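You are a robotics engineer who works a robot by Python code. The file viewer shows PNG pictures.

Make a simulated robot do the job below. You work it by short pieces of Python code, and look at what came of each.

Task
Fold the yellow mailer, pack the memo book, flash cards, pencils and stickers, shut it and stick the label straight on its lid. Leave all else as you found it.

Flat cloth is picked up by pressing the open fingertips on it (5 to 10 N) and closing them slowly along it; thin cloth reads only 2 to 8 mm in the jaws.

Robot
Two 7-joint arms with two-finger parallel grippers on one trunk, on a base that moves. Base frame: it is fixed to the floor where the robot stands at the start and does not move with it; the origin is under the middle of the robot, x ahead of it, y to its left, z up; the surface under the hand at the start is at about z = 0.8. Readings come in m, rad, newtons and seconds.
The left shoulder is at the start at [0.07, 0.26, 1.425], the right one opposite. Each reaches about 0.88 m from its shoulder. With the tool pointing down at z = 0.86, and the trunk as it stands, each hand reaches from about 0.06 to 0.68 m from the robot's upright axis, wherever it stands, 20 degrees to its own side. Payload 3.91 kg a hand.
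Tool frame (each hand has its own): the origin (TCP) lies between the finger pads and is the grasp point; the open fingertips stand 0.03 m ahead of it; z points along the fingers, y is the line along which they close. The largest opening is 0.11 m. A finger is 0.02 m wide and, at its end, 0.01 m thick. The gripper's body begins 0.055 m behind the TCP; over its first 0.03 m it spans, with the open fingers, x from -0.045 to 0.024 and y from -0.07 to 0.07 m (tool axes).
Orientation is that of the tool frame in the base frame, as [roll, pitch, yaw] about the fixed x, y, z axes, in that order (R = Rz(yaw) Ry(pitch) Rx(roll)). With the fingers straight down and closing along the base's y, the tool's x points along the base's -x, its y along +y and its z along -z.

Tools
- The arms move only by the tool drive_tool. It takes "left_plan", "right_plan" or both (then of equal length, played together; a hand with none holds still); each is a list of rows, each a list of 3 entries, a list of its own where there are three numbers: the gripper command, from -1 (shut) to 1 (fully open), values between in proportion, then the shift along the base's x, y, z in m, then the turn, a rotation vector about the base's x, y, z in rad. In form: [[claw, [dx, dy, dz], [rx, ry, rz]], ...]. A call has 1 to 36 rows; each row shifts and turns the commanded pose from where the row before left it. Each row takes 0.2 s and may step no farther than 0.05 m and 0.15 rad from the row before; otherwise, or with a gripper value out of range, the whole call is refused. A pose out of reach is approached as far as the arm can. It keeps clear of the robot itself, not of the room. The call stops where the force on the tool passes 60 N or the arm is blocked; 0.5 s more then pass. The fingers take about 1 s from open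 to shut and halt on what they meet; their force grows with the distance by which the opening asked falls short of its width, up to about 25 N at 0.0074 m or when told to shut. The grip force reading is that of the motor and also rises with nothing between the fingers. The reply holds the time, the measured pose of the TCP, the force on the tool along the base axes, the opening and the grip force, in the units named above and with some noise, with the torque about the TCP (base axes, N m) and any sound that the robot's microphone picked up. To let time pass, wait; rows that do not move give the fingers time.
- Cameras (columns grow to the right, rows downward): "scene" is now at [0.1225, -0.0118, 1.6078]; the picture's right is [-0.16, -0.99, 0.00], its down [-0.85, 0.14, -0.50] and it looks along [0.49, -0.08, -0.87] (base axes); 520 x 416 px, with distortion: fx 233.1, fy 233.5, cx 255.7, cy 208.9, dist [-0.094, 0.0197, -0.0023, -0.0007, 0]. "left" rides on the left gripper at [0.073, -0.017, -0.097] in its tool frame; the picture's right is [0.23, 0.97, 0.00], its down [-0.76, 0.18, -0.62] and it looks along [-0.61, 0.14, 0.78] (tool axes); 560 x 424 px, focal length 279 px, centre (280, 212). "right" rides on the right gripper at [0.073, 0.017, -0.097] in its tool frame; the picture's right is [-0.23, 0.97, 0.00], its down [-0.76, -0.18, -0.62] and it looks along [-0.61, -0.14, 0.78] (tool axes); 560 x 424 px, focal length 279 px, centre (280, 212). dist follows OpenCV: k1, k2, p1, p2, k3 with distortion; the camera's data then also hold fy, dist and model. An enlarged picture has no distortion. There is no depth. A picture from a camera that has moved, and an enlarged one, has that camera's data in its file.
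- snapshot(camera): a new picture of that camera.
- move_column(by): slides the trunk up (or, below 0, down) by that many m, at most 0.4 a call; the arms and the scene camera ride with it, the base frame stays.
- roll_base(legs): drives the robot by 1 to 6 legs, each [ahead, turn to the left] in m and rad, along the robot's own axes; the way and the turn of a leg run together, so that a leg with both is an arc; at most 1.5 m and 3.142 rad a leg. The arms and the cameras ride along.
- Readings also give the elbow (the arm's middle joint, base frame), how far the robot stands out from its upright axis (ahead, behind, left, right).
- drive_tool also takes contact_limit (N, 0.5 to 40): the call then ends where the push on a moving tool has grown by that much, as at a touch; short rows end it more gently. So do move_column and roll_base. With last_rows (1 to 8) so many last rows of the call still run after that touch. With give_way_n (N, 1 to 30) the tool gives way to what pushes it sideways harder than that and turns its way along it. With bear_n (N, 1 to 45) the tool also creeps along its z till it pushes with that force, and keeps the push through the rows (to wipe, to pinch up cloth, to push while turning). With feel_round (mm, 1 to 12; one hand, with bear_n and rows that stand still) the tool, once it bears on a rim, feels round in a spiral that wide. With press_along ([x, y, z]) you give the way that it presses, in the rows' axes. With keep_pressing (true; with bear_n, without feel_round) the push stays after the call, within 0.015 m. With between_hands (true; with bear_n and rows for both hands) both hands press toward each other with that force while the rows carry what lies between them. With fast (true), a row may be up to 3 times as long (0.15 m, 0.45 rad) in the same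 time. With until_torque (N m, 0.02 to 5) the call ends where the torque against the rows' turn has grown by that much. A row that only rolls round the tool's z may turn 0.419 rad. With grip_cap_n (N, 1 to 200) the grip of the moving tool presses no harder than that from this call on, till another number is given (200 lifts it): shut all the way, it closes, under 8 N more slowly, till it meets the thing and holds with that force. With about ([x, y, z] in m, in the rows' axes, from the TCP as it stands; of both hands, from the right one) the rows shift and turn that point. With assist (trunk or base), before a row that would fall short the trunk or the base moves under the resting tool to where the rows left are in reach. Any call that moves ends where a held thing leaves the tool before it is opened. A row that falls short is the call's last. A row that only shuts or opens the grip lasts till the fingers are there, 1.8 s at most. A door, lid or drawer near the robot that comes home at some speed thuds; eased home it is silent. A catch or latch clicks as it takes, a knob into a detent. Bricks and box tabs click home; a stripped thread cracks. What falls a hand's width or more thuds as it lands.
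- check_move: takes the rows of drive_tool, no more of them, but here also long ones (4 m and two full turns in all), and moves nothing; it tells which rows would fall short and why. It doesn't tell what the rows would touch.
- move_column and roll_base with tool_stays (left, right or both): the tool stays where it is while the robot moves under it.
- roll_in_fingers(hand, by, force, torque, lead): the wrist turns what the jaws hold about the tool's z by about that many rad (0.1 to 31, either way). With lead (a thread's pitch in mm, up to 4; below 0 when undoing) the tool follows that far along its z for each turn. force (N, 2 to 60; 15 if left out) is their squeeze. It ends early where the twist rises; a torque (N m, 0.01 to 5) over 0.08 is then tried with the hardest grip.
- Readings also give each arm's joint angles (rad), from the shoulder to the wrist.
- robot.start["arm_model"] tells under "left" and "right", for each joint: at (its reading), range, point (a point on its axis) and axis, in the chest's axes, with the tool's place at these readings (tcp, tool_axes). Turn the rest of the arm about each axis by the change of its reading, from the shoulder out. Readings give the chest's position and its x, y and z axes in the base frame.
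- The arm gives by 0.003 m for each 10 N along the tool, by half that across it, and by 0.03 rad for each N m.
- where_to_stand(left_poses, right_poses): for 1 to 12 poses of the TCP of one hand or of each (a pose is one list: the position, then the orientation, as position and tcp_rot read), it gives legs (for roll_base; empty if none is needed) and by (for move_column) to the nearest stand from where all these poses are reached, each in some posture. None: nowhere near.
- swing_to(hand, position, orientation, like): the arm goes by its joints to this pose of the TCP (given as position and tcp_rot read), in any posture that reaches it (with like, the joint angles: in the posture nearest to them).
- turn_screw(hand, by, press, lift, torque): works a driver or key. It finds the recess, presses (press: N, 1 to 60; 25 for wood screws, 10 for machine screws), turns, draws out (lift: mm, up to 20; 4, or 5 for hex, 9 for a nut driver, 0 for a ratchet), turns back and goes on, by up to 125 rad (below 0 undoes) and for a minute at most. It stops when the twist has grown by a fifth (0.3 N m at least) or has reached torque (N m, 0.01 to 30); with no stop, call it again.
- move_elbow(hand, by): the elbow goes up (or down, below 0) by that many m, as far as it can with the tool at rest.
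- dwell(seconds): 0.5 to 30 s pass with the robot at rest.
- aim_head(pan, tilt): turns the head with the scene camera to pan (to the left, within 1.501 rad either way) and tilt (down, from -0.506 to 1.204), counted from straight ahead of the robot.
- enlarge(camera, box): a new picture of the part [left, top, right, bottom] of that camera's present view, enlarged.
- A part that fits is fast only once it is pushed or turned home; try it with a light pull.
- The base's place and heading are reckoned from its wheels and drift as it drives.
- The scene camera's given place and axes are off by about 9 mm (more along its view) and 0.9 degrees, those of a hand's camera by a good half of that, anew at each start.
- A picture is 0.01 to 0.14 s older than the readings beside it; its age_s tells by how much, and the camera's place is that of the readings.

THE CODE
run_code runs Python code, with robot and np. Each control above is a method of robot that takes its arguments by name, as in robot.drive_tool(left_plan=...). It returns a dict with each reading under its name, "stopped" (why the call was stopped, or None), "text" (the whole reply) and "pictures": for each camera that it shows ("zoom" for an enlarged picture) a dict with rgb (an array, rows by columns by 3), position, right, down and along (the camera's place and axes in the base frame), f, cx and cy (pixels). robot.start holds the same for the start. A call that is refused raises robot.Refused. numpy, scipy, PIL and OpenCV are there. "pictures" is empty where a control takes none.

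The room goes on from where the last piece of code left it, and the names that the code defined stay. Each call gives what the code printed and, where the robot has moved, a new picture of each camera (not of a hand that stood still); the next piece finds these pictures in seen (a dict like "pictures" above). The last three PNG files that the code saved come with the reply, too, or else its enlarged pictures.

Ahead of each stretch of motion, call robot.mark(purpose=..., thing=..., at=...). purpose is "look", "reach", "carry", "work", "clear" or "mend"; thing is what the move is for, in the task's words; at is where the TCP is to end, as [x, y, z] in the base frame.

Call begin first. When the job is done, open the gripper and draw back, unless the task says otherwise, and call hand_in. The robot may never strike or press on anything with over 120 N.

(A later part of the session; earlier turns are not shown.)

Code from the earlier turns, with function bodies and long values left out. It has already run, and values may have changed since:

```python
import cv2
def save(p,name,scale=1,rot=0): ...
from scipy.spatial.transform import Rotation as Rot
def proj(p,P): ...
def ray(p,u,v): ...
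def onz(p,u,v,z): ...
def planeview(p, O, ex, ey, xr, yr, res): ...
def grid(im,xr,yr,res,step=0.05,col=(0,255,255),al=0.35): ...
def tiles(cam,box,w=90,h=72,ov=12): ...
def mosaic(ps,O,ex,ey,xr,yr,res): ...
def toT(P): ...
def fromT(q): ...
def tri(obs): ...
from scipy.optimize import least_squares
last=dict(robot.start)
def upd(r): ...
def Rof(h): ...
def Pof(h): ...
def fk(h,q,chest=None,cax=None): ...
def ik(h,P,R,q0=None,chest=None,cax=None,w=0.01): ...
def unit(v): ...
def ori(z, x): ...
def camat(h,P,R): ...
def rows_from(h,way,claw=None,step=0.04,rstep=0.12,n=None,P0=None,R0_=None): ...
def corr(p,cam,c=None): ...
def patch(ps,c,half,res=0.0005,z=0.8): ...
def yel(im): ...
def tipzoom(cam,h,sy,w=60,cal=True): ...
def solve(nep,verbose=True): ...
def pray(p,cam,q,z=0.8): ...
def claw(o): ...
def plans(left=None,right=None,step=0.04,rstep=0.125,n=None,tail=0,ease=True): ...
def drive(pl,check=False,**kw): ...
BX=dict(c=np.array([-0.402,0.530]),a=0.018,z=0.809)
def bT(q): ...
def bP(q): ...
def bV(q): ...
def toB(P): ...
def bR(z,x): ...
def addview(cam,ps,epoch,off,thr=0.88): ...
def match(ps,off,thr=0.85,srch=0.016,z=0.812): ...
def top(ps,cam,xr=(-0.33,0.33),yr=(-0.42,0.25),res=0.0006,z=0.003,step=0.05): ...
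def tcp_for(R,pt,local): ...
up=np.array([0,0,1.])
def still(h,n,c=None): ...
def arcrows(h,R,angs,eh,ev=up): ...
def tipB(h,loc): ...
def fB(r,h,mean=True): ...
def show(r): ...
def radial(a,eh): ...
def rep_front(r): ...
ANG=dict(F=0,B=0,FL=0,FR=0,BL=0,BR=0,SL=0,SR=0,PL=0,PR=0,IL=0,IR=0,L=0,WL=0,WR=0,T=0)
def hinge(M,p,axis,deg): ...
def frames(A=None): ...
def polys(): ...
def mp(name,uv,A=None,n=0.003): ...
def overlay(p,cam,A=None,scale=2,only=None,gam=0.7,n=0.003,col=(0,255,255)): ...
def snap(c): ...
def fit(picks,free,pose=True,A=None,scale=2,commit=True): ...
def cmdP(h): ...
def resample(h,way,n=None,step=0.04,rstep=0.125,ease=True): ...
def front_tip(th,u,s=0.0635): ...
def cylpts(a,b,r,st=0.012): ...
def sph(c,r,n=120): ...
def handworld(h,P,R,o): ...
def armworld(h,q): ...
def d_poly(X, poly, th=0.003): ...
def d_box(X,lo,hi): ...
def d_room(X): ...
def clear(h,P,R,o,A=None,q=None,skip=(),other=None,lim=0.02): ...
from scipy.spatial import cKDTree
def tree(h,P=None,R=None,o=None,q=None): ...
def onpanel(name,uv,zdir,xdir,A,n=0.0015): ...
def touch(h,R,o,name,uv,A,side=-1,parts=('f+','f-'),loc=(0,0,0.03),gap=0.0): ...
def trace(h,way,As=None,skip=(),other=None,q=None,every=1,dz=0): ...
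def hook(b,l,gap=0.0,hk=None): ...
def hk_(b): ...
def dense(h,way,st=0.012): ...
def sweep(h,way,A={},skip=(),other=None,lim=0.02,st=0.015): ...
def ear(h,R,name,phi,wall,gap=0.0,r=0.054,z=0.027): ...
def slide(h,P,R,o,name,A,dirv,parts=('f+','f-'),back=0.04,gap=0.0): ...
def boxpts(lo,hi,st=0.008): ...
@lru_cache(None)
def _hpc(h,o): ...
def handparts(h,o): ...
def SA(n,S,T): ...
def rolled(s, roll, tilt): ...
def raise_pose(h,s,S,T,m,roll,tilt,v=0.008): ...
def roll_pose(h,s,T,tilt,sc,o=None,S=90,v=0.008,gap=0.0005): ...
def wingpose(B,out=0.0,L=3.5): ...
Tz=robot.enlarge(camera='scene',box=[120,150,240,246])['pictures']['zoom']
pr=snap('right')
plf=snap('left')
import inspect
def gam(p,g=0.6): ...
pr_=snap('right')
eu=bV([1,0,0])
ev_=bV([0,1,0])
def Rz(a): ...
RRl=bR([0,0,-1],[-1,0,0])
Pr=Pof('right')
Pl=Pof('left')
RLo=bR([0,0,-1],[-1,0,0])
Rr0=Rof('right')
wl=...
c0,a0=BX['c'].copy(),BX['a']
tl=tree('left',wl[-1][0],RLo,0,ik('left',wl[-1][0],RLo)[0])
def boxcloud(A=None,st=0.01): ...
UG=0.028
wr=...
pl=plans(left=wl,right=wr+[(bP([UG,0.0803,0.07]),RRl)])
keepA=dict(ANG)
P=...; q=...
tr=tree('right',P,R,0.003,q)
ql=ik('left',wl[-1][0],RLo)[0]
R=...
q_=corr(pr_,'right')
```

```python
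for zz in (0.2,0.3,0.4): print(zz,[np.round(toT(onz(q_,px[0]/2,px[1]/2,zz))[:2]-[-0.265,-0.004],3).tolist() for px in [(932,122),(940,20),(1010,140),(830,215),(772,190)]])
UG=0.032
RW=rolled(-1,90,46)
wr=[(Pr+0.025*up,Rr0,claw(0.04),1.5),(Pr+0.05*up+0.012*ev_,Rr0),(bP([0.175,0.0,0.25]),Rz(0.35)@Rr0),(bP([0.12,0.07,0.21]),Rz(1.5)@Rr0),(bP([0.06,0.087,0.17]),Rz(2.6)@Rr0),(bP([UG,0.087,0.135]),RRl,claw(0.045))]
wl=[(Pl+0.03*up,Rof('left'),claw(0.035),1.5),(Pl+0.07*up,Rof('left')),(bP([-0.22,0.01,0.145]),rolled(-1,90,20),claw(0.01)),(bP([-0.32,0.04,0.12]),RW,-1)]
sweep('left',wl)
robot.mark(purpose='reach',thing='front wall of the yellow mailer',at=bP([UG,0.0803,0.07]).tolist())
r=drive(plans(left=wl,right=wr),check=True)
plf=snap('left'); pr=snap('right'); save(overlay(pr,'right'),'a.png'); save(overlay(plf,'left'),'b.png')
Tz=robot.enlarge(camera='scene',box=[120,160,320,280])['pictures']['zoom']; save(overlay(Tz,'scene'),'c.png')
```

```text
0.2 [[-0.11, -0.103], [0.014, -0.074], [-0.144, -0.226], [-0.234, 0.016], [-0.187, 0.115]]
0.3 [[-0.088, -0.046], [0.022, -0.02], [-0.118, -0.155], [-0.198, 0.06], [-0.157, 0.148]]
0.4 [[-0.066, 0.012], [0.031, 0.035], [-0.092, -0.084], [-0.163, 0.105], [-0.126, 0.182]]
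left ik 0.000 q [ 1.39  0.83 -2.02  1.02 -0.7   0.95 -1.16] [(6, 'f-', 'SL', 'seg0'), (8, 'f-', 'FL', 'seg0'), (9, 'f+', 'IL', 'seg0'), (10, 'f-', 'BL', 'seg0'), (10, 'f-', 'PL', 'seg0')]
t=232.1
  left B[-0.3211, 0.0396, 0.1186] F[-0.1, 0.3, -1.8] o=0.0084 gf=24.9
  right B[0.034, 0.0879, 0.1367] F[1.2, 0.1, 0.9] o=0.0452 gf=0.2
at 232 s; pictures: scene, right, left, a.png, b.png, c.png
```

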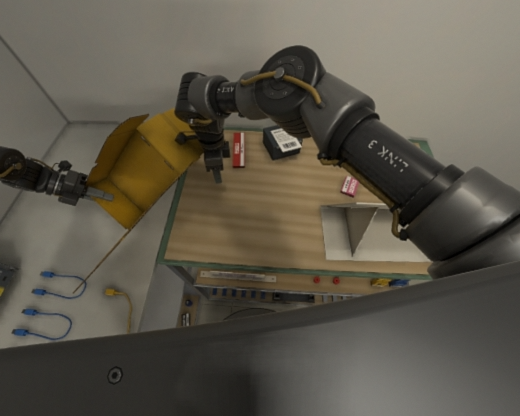

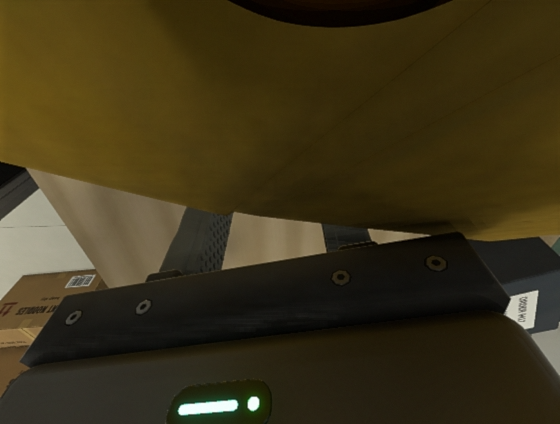

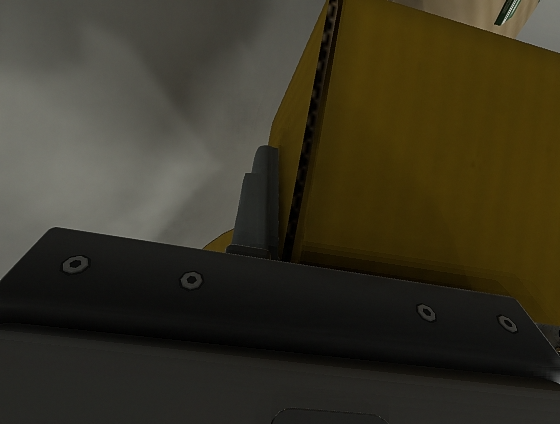

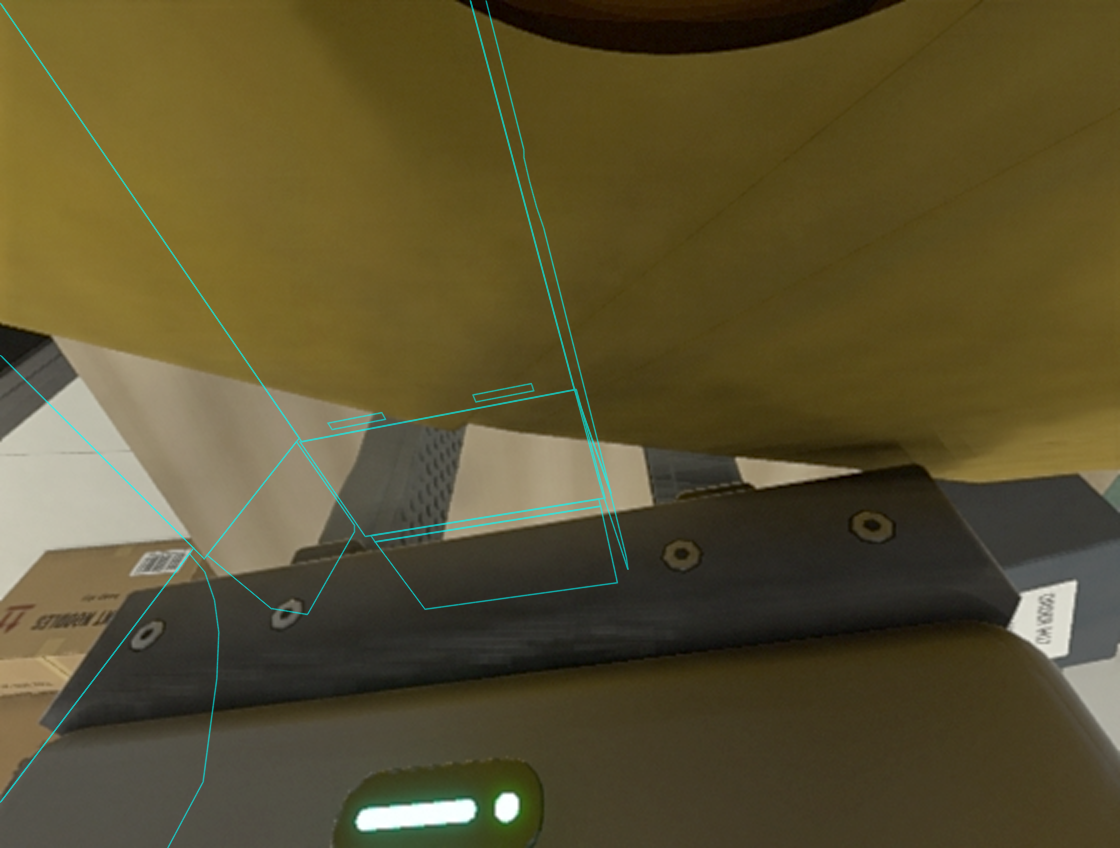

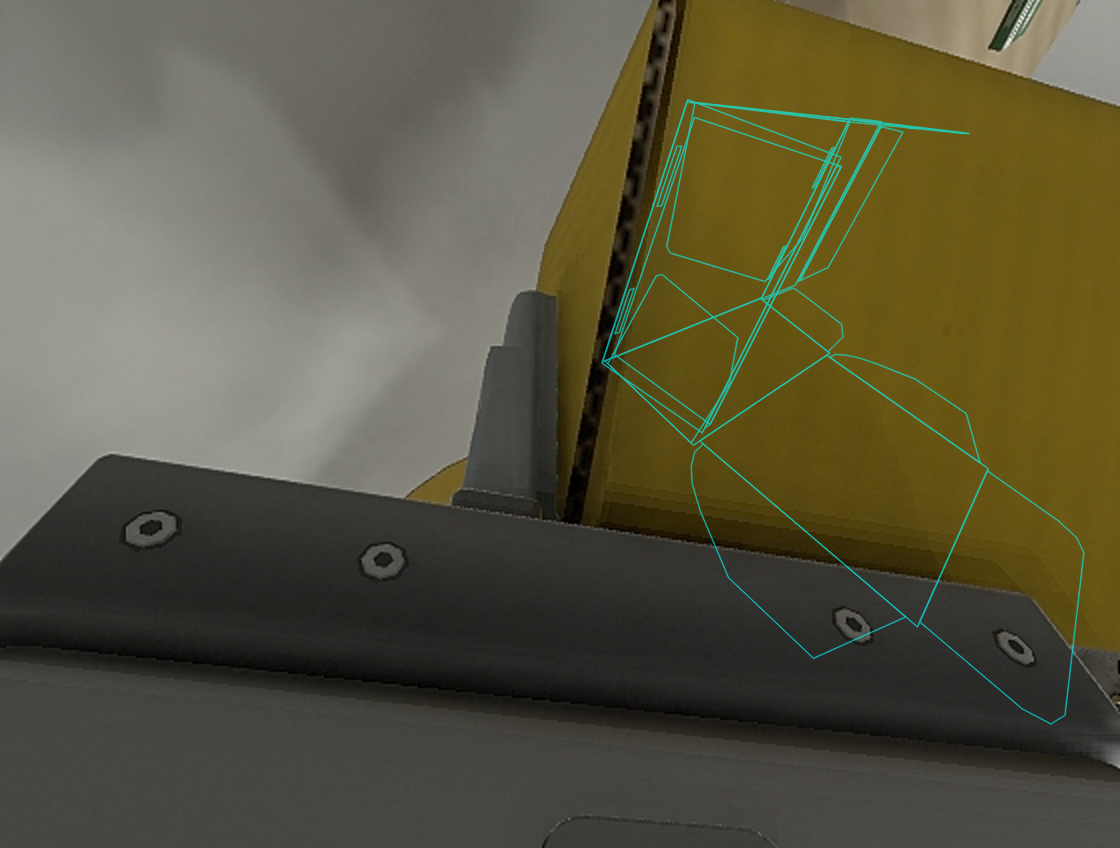

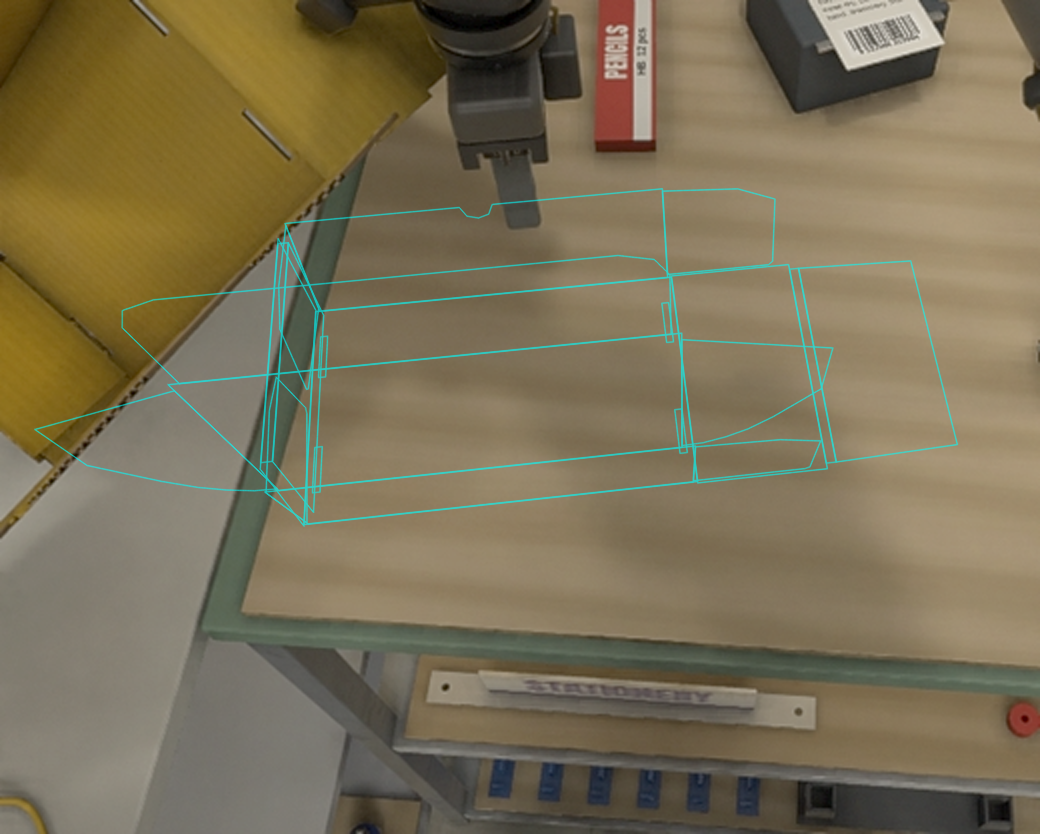

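```python
Tz=robot.enlarge(camera='scene',box=[40,90,260,310])['pictures']['zoom']; save(gam(Tz,0.7),'c.png',2.2 if Tz['rgb'].shape[1]<600 else 1)
Tz2=robot.enlarge(camera='scene',box=[150,90,250,190])['pictures']['zoom']; save(gam(Tz2,0.7),'b.png',2)
print(Tz['rgb'].shape,r['text'])
save(gam(plf),'a.png',2)
```

```text
(417, 520, 3) clock: 232.1
left_position: [0.8218, 0.342, 0.9276]
left_tcp_rot: [2.336, -0.002, -0.459]
left_ft_force: [0.3, 0.0, -1.8]
left_ft_torque: [0.2, -0.06, 0.13]
left_opening: 0.0084
left_gripper_force: 24.9
left_joint angles: [1.386, 0.843, -1.99, 1.025, -0.74, 0.941, -1.18]
left_elbow: [0.6734, 0.555, 1.2485]
right_position: [0.7067, 0.0027, 0.9457]
right_tcp_rot: [-3.139, -0.003, 1.112]
right_ft_force: [-0.4, -1.1, 0.9]
right_ft_torque: [0.06, -0.05, -0.06]
right_opening: 0.0452
right_gripper_force: 0.2
right_joint angles: [1.58, -0.332, -2.262, 0.768, -1.051, 0.487, -1.887]
right_elbow: [0.4837, -0.0595, 1.2914]
left joints allow a turn about the tool's z of: [2.269, -4.712]
right joints allow a turn about the tool's z of: [5.411, -1.396]
trunk travel left (down, up): [-0.825, 0.115]
robot x, y, heading: [0.1505, 0.2194, -0.434]
stands out: [0.665, 0.284, 0.6, 0.332]
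chest position: [0.1498, 0.2202, 1.3093]
chest axes: [[0.9083, -0.4184, -0.0002], [0.4184, 0.9083, -0.0003], [0.0004, 0.0002, 1.0]]
head pan, tilt: [-0.162, 1.045]
at 232 s; pictures: c.png, b.png, a.png
```

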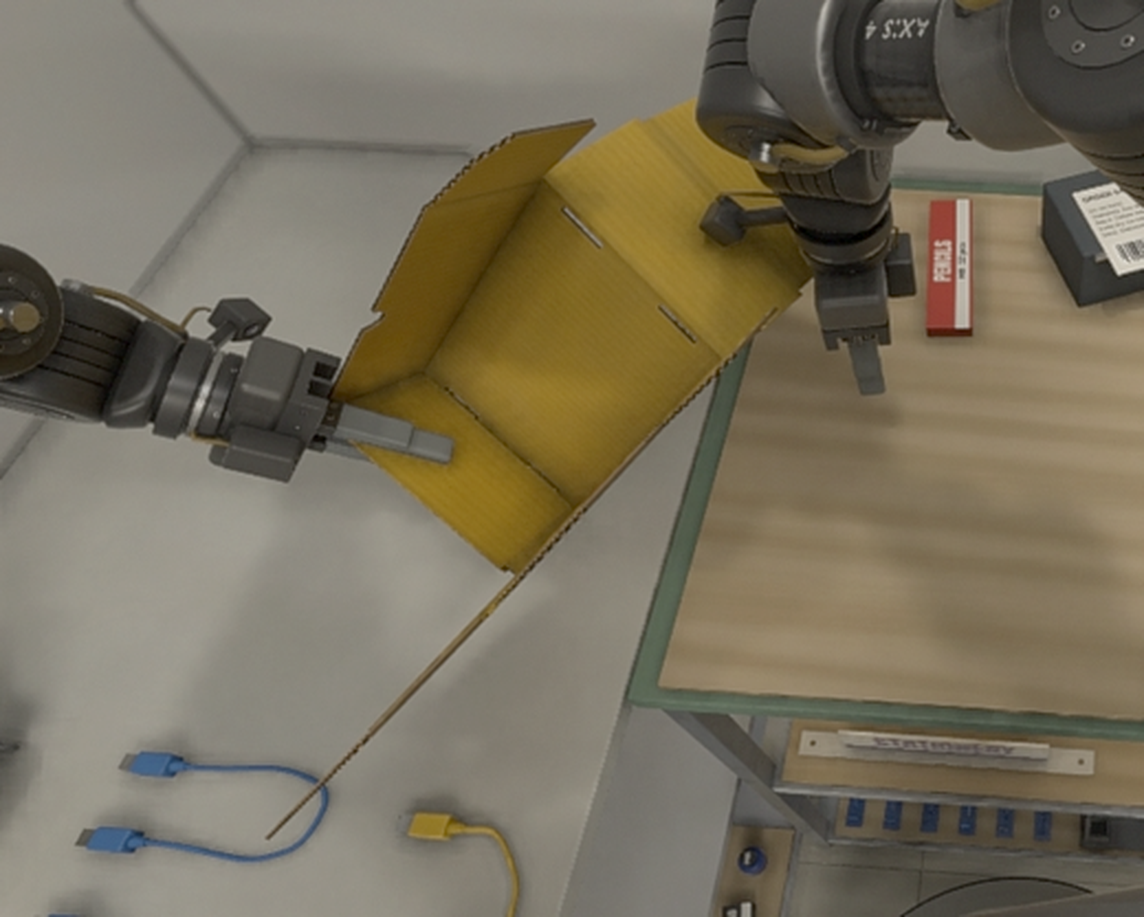

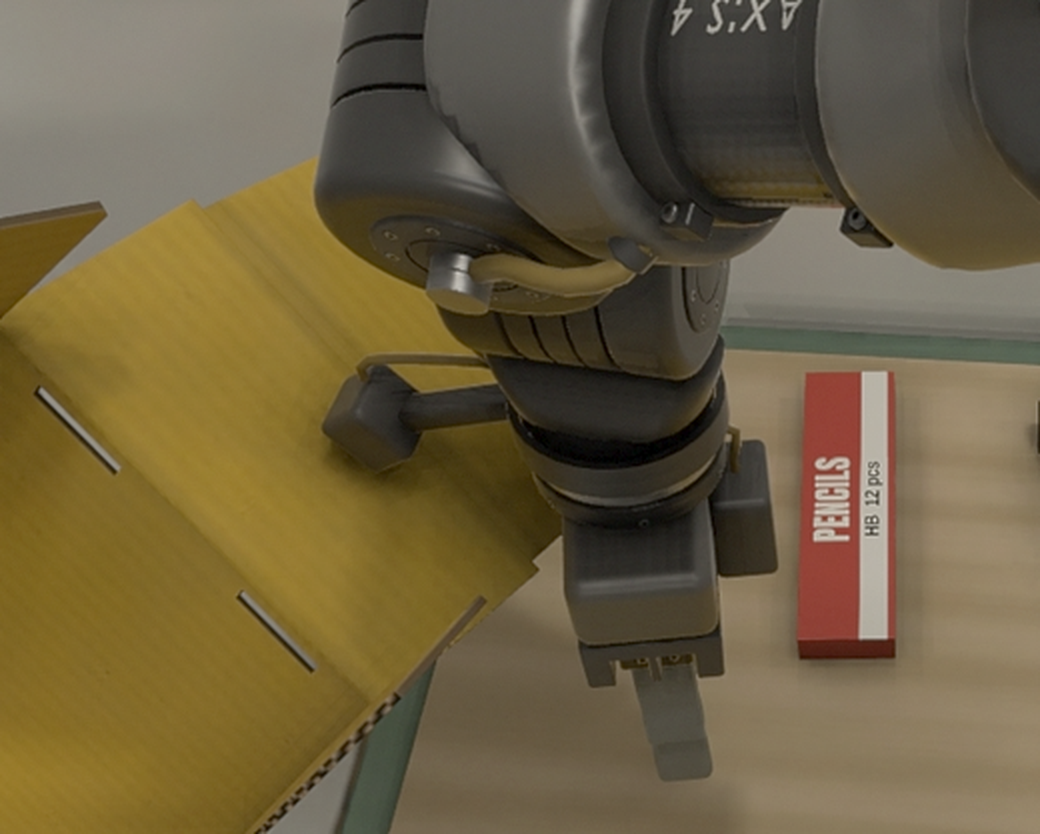

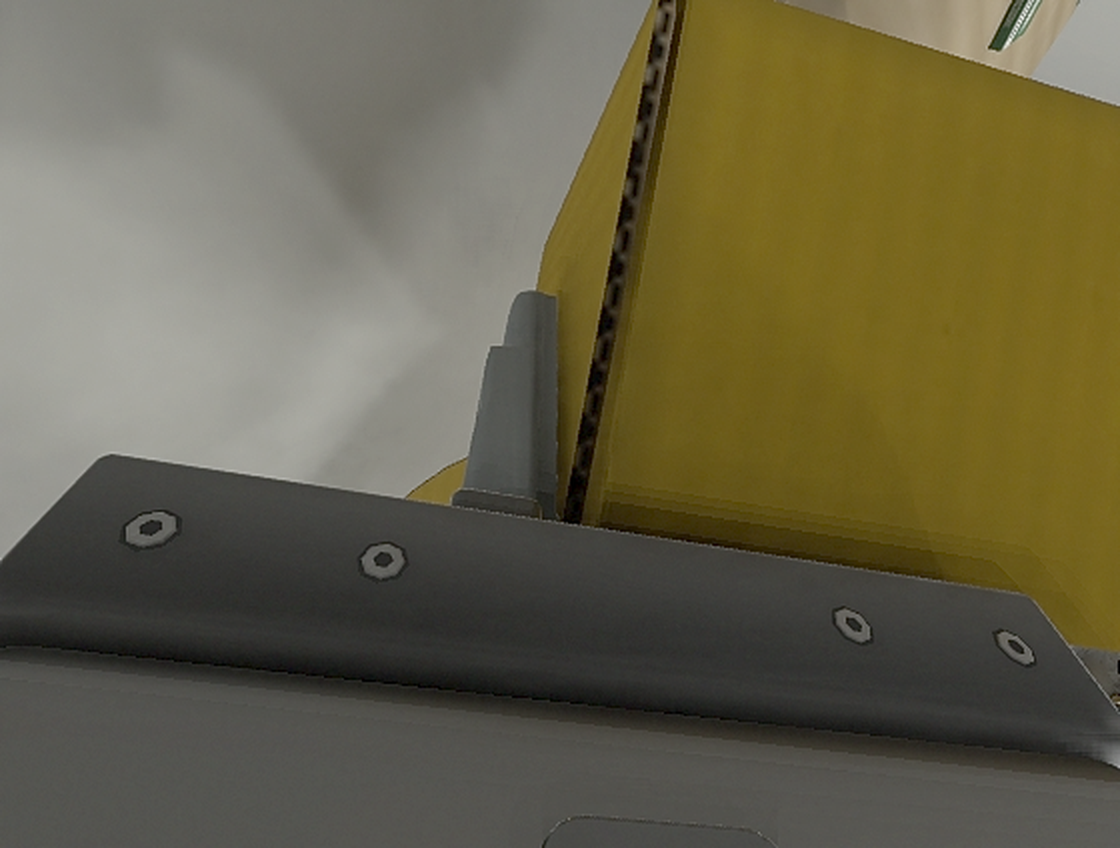

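```python
def fit6(picks,free,x0,A=None):
    A={**ANG,**(A or {})}
    def f(x):
        AA=dict(A); AA.update(zip(free,x[6:])); R=Rot.from_rotvec(x[3:6]).as_matrix(); r=[]
        for pk in picks:
            if pk[0]=='pin':   # a box point that lies in the middle plane of the jaws
                X=R@np.array(pk[2])+x[:3]; r.append((X-Pof(pk[1]))@Rof(pk[1])[:,1]*1000); continue
            p,cam,name,uv,px,sc=pk[:6]; n=pk[6] if len(pk)>6 else 0.003
            X=R@mp(name,uv,AA,n)[0]+x[:3]; u,z=proj(corr(p,cam),X); r+=list((u-((np.array(px)+0.5)/sc-0.5))*z/p['f']*1000*(0.5 if cam=='scene' else 1))
        return np.array(r)
    s=least_squares(f,np.r_[x0,[A[k] for k in free]]); print(np.round(f(s.x),1),dict(zip(free,s.x[6:].round(1))))
    return s.x
Rb=np.stack([eu,ev_,up],1); Rg=Rot.from_rotvec(-0.8*ev_).as_matrix()@Rb@Rot.from_rotvec([0.8,0,0]).as_matrix()
x0=np.r_[Pof('left')-Rg@[-0.12,0.04,0.04],Rot.from_matrix(Rg).as_rotvec()]
pk=[(Tz,'scene',n,uv,px,2.2) for n,uv,px in [('F',(0.1205,0.1615),(425,207)),('FR',(0.195,0.1435),(512,135)),('FR',(0.195,0.085),(592,122)),('base',(0.1167,0.058),(565,208)),('base',(0.1167,0.026),(600,246)),('base',(0.1167,-0.026),(660,307)),('base',(0.1167,-0.058),(695,341)),('SR',(0.207,0.08),(638,119)),('SR',(0.207,-0.08),(800,294)),('SL',(-0.207,-0.08),(503,568)),('base',(-0.114,0.078),(426,372)),('F',(0,0.151),(382,314)),('B',(0.1205,-0.1615),(655,435))][:-1]]
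pk+=[('pin','left',(-0.12,0.04,0.02)),('pin','left',(-0.12,0.07,0.08)),('pin','left',(-0.12,0.0,0.06))]
x=fit6(pk,['F','SR'],x0)
Rbx=Rot.from_rotvec(x[3:6]).as_matrix(); pbx=x[:3]
GR=Rbx.T@Rof('left'); GP=Rbx.T@(Pof('left')-pbx); print('hand in box',GP.round(4),'axes\n',GR.round(3))
def cloud(A=None,st=0.008,fill=True):
    out={}
    for k,pl in polys().items():
        pl=np.array(pl); X=np.vstack([np.linspace(a,b,int(np.linalg.norm(b-a)/st)+2) for a,b in zip(pl,np.roll(pl,-1,0))])
        if fill: X=np.vstack([pl.mean(0)+(X-pl.mean(0))*s for s in (1,0.85,0.7,0.55,0.4,0.2)])
        out[k]=mp(k,X,A,0.0015)
    return out
def ov6(p,cam,R,t,A=None,scale=2):
    q=corr(p,cam); im=cv2.resize(gam(p,0.7),None,fx=scale,fy=scale,interpolation=cv2.INTER_CUBIC)
    for k,X in cloud(A,0.004,False).items():
        uv,z=proj(q,X@R.T+t)
        for a in uv[z>0.02]:
            if np.abs(a).max()<3000: cv2.circle(im,tuple(((a+0.5)*scale).astype(int).tolist()),1,(0,255,255),-1)
    return im
AH={'F':x[6],'SR':x[7],'B':80}
save(ov6(Tz,'scene',Rbx,pbx,AH,2.2),'c.png'); save(ov6(plf,'left',Rbx,pbx,AH),'b.png')
W=handworld('right',Pof('right'),Rof('right'),0.045); C=cloud(AH)
for k,X in W.items(): print(k,sorted((round(cKDTree(v@Rbx.T+pbx).query(X)[0].min()*1000),n) for n,v in C.items())[:2])
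print('panel normal in B',(Rb.T@Rbx[:,2]).round(2),'panel dir',(Rb.T@Rbx[:,0]).round(2))
```

```text
[ 1.3  1.7 -1.4 -2.8 -0.8 -3.2  1.   2.2  1.8  2.6  1.4  2.7  1.3  3.5 -3.  -8.8  3.7  0.6 -1.2  1.9 -0.7 -3.4 -0.1  0.8 -0.3  0.2 -2.3] {'F': np.float64(82.7), 'SR': np.float64(-16.9)}
hand in box [-0.119  0.036  0.063] axes
 [[-0.03   0.999  0.026]
 [ 0.556  0.038 -0.83 ]
 [-0.831 -0.01  -0.557]]
f+ [(86, 'PR'), (86, 'SR')]
f- [(49, 'SR'), (55, 'PR')]
body [(6, 'SR'), (9, 'PR')]
cam [(20, 'SR'), (26, 'IR')]
wrist [(2, 'IR'), (6, 'PR')]
panel normal in B [-0.41 -0.83  0.38] panel dir [ 0.71 -0.03  0.7 ]
at 232 s; pictures: c.png, b.png
```

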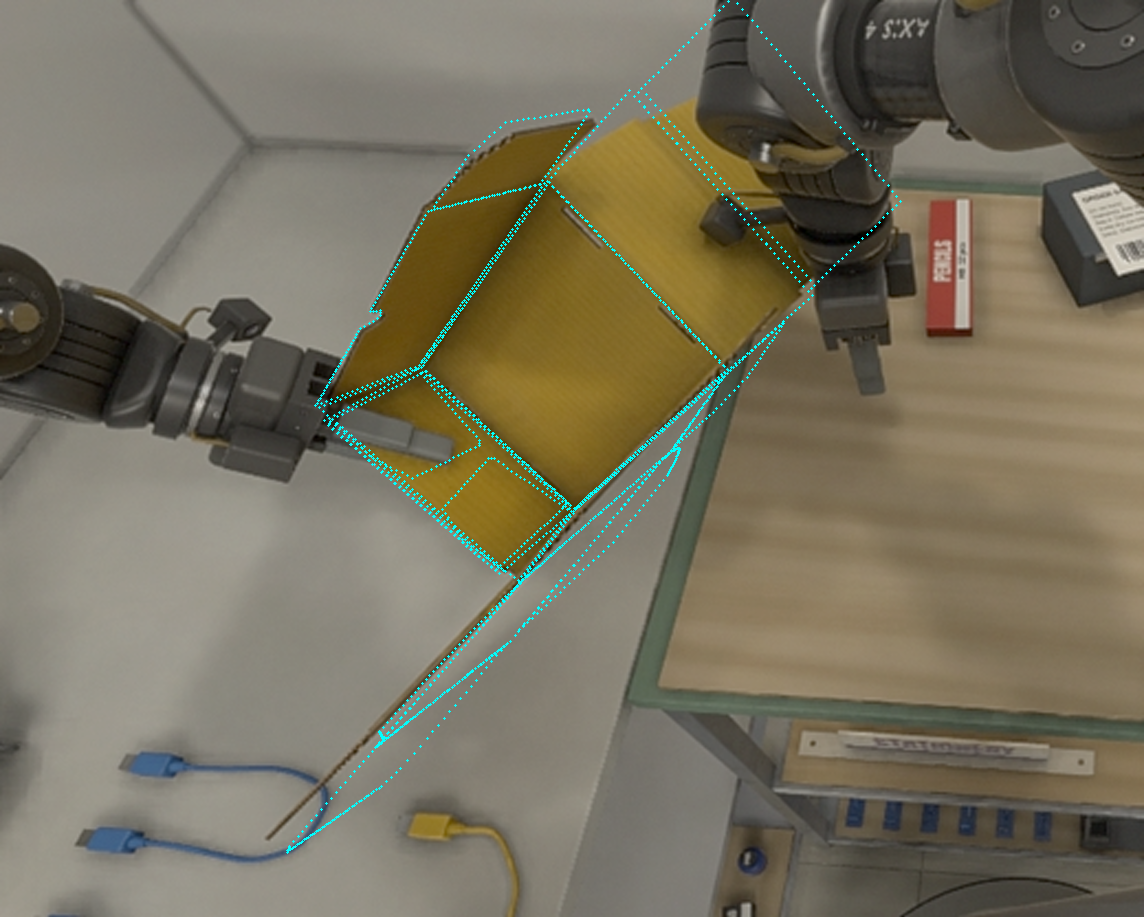

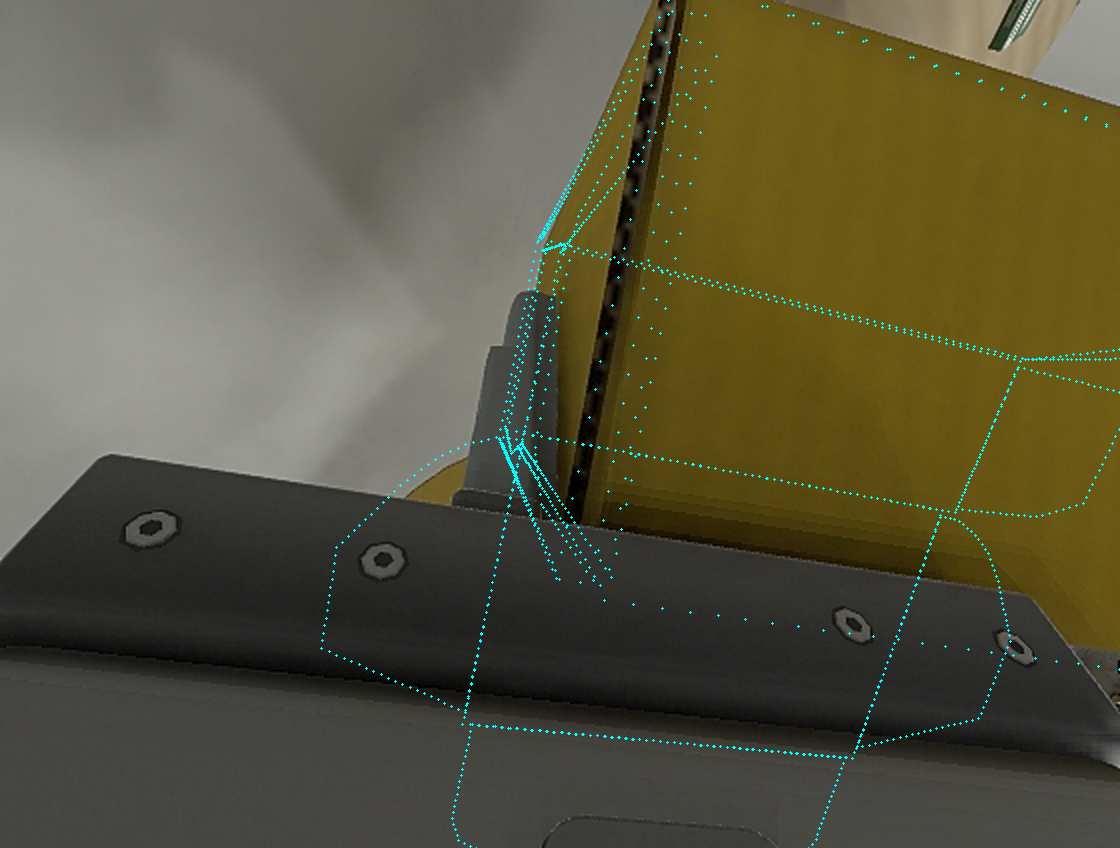

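```python
AH={'F':82,'SR':0,'B':82}
def Rbox(a): 
    return np.stack([fromT([np.cos(a),np.sin(a),0])-fromT([0,0,0]),fromT([-np.sin(a),np.cos(a),0])-fromT([0,0,0]),up],1)
def handat(a,hx,hy,lift):
    R=Rbox(a); return fromT([hx,hy,0.809+GP[2]+lift]),R@GR
def carrysweep(way,rway=None,A=AH,st=0.03):
    C=cloud(A,0.012); q=np.array(last['left_joint angles']); qr=np.array(last['right_joint angles'])
    dl=dense('left',way,st); dr=dense('right',rway,st) if rway else None
    for i,(P,R,c,sg) in enumerate(dl):
        if i%3 and i!=len(dl)-1: q,e=ik('left',P,R,q); continue
        q,e=ik('left',P,R,q); Rb_=R@GR.T; t=P-Rb_@GP; X=np.vstack(list(C.values()))@Rb_.T+t; T_=toT(X)
        if dr: w=dr[int(round(i/(len(dl)-1)*(len(dr)-1)))]; qr,_=ik('right',w[0],w[1],qr); tr=tree('right',w[0],w[1],0.045,qr)
        else: tr=tree('right')
        aw=np.vstack(list(armworld('left',q).values())); hw=np.vstack(list(handworld('left',P,R,0.009).values()))
        print(sg,np.round(q,2),'e%.2f'%e,'zmin %.3f eymax %.2f'%(T_[:,2].min(),T_[:,1].max()),'box-right %.3f box-arm %.3f l-r %.3f'%(tr.query(X)[0].min(),cKDTree(aw).query(X)[0].min(),tr.query(np.vstack([aw,hw]))[0].min()),'disp %.2f'%d_room(X)['disp'],'hand z %.3f'%hw[:,2].min(),'elb',toT(fk('left',q)[0][3]).round(2))
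K1=handat(a0+np.pi/2,-0.72,0.40,0.06); K2=handat(a0+0.75*np.pi,-0.54,0.41,0.05); K3=handat(a0+np.pi,-0.307,0.469,0.03)
print(toT(Pof('left')))
wl=[K1,K2,K3]
Pr=Pof('right'); Rr0=Rof('right')
PW=fromT([-0.13,0.50,1.12])
wr=[(Pr+bV([0.03,-0.035,0.0]),Rz(0.15)@Rr0),(Pr+bV([0.12,-0.05,0.08]),Rz(-0.3)@Rr0),(fromT([-0.17,0.52,1.10]),Rz(-1.6)@Rr0),(PW,Rz(-np.pi+0.001)@Rr0)]
carrysweep(wl,wr); sweep('right',wr,None)
print(robot.check_move(**plans(left=wl))['text'])
```

```text
[-0.752  0.477  0.928]
0 [ 1.37  0.86 -1.96  1.04 -0.76  0.93 -1.12] e0.00 zmin 0.833 eymax 0.61 box-right 0.001 box-arm 0.126 l-r 0.276 disp 0.31 hand z 0.896 elb [-0.84  0.23  1.25]
0 [ 1.34  0.88 -1.89  1.07 -0.83  0.92 -0.93] e0.00 zmin 0.839 eymax 0.69 box-right 0.025 box-arm 0.128 l-r 0.341 disp 0.28 hand z 0.896 elb [-0.85  0.22  1.24]
0 [ 1.3   0.91 -1.81  1.1  -0.89  0.9  -0.73] e0.00 zmin 0.845 eymax 0.75 box-right 0.111 box-arm 0.132 l-r 0.402 disp 0.26 hand z 0.896 elb [-0.85  0.21  1.23]
0 [ 1.25  0.94 -1.72  1.13 -0.94  0.88 -0.52] e0.00 zmin 0.852 eymax 0.80 box-right 0.170 box-arm 0.135 l-r 0.424 disp 0.27 hand z 0.898 elb [-0.86  0.2   1.23]
0 [ 1.18  0.98 -1.62  1.18 -0.97  0.85 -0.29] e0.00 zmin 0.858 eymax 0.83 box-right 0.233 box-arm 0.138 l-r 0.427 disp 0.29 hand z 0.900 elb [-0.87  0.18  1.22]
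0 [ 1.11  1.02 -1.51  1.24 -0.98  0.82 -0.05] e0.00 zmin 0.864 eymax 0.83 box-right 0.288 box-arm 0.140 l-r 0.429 disp 0.32 hand z 0.903 elb [-0.87  0.16  1.21]
0 [ 1.03  1.06 -1.41  1.31 -0.97  0.79  0.2 ] e0.00 zmin 0.869 eymax 0.83 box-right 0.330 box-arm 0.141 l-r 0.432 disp 0.36 hand z 0.901 elb [-0.88  0.14  1.2 ]
1 [ 0.81  1.14 -1.23  1.59 -0.7   0.55  0.6 ] e0.00 zmin 0.868 eymax 0.83 box-right 0.317 box-arm 0.146 l-r 0.438 disp 0.37 hand z 0.899 elb [-0.89  0.1   1.19]
1 [ 0.63  1.14 -1.16  1.88 -0.42  0.15  0.88] e0.00 zmin 0.865 eymax 0.81 box-right 0.270 box-arm 0.152 l-r 0.436 disp 0.35 hand z 0.896 elb [-0.88  0.08  1.17]
1 [ 0.52  1.05 -1.16  2.07 -0.23 -0.31  0.98] e0.00 zmin 0.862 eymax 0.76 box-right 0.228 box-arm 0.148 l-r 0.392 disp 0.31 hand z 0.893 elb [-0.86  0.08  1.13]
2 [ 0.41  0.8  -1.16  2.15  0.01 -0.78  0.87] e0.00 zmin 0.856 eymax 0.70 box-right 0.191 box-arm 0.131 l-r 0.328 disp 0.25 hand z 0.887 elb [-0.8   0.1   1.05]
2 [ 0.28  0.37 -1.21  2.05  0.81 -1.03  0.14] e0.00 zmin 0.849 eymax 0.64 box-right 0.163 box-arm 0.121 l-r 0.259 disp 0.20 hand z 0.881 elb [-0.66  0.11  0.96]
2 [ 0.23 -0.08 -1.22  1.74  1.39 -0.88 -0.32] e0.00 zmin 0.843 eymax 0.61 box-right 0.152 box-arm 0.130 l-r 0.180 disp 0.15 hand z 0.874 elb [-0.49  0.13  0.95]
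2 [ 0.22 -0.21 -1.19  1.6   1.44 -0.8  -0.32] e0.00 zmin 0.841 eymax 0.61 box-right 0.151 box-arm 0.133 l-r 0.156 disp 0.14 hand z 0.872 elb [-0.45  0.13  0.96]
right ik 0.000 q [ 1.89  0.59 -1.77  2.04 -1.44  0.23  1.47] []
left hand would fall short: row 27 (row 27: the arm would meet the robot's body; short by 0.022 m and 0.07 rad; another posture of the arm reaches the last pose; with assist the robot looks for a place from which the rows are in reach)
at 232 s; pictures: scene
```

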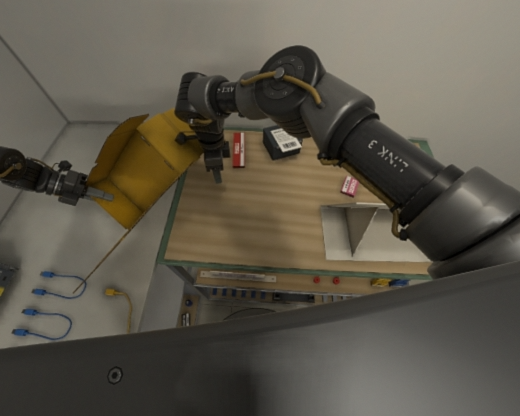

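```python
def handfor(a,c,lift):
    R=Rbox(a); return fromT([c[0],c[1],0.809+lift])+R@GP,R@GR
aF=np.pi-0.06; cF=(-0.44,0.475)
K3=handfor(aF,cF,0.02); K4=handfor(aF,cF,0.0)
print(toT(K3[0]),robot.check_move(**plans(left=[K1,K2,K3,K4]))['text'])
robot.mark(purpose='mend',thing='yellow mailer',at=K1[0].tolist())
wr=[(Pr+bV([0.03,-0.035,0.0]),Rz(0.15)@Rr0,None,2),(Pr+bV([0.12,-0.05,0.08]),Rz(-0.3)@Rr0),(fromT([-0.17,0.52,1.10]),Rz(-1.6)@Rr0),(PW,Rz(-np.pi+0.001)@Rr0)]
r=drive(plans(left=[K1],right=wr),check=True)
Rbx=Rof('left')@GR.T; pbx=Pof('left')-Rbx@GP
Tz=robot.enlarge(camera='scene',box=[50,80,270,300])['pictures']['zoom']; save(ov6(Tz,'scene',Rbx,pbx,AH,2.2),'c.png')
plf=snap('left'); save(ov6(plf,'left',Rbx,pbx,AH),'b.png')
```

```text
[-0.323  0.432  0.892] every row is in reach
t=238.7
  left B[-0.3007, -0.0396, 0.123] F[0.7, 0.4, -1.2] o=0.0084 gf=24.4
  right B[0.2976, -0.0306, 0.3114] F[0.8, 0.0, 0.1] o=0.0452 gf=0.1
at 239 s; pictures: scene, right, left, c.png, b.png
```

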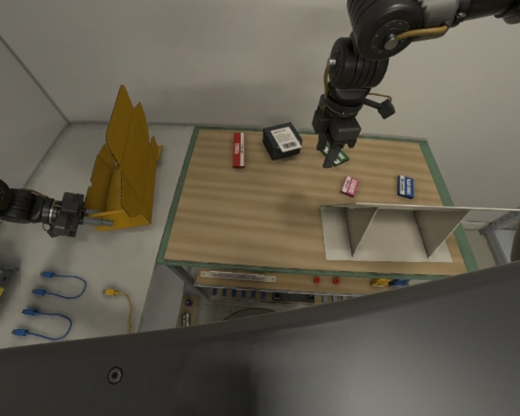

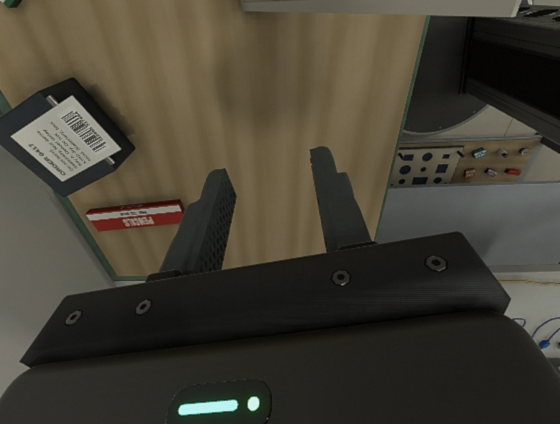

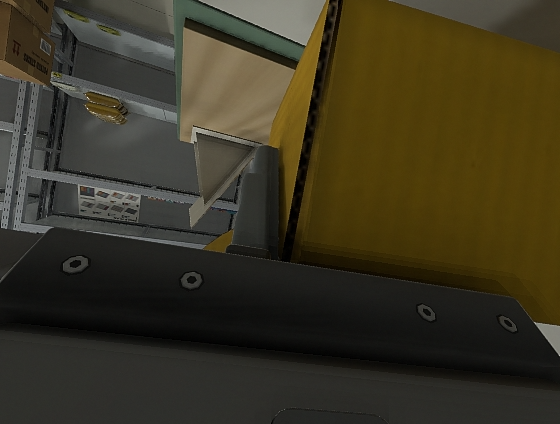

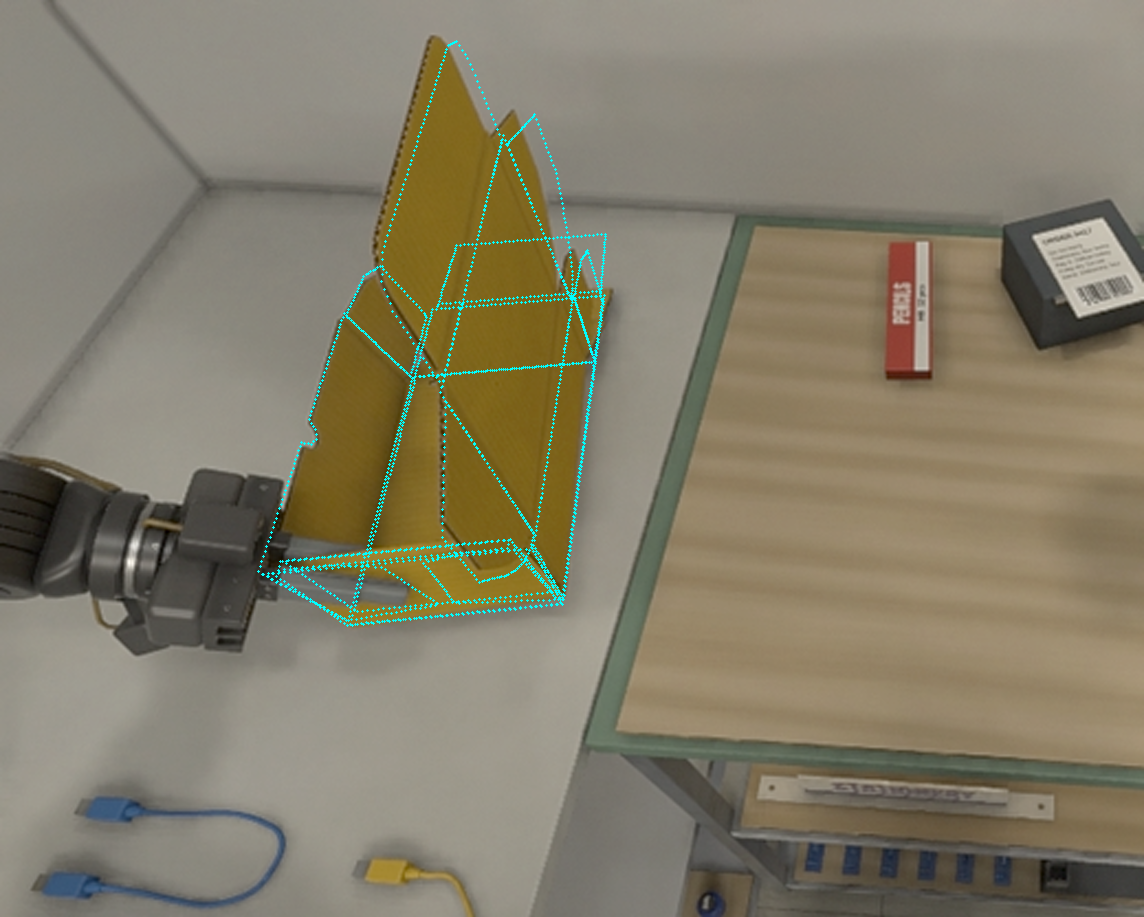

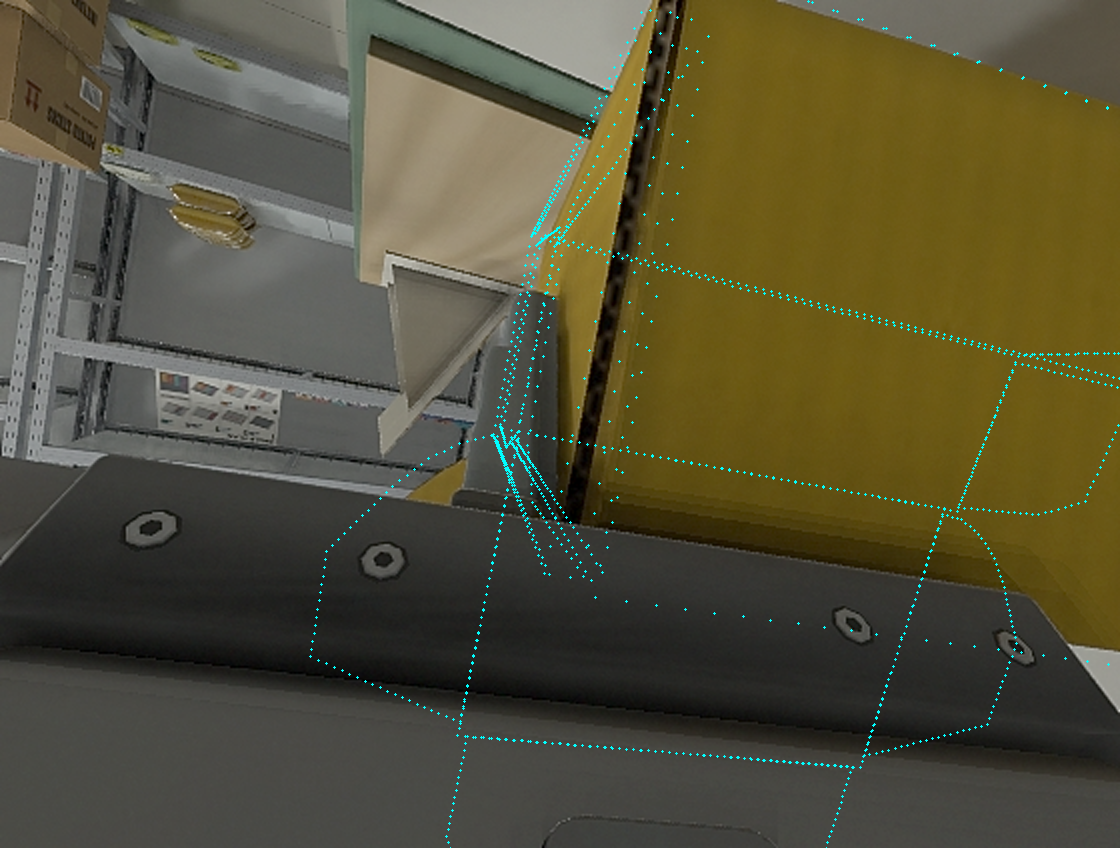

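```python
GS1=tiles('scene',[220,110,430,210],70,56); GR1=tiles('right',[0,60,200,240],100,76)
robot.mark(purpose='mend',thing='yellow mailer',at=K4[0].tolist())
r=drive(plans(left=[K2,K3]),check=True)
Rbx=Rof('left')@GR.T; pbx=Pof('left')-Rbx@GP
Tz=robot.enlarge(camera='scene',box=[110,90,330,290])['pictures']['zoom']; save(ov6(Tz,'scene',Rbx,pbx,AH,2.2),'c.png')
pr=snap('right'); save(ov6(pr,'right',Rbx,pbx,AH),'a.png')
```

```text
t=241.9
  left B[0.0964, -0.0692, 0.0845] F[-0.0, -0.7, 0.1] o=0.0084 gf=25.4
  right B[0.2973, -0.0307, 0.3114] F[0.4, 0.2, 0.6] o=0.0452 gf=0.1
at 242 s; pictures: scene, left, c.png, a.png
```

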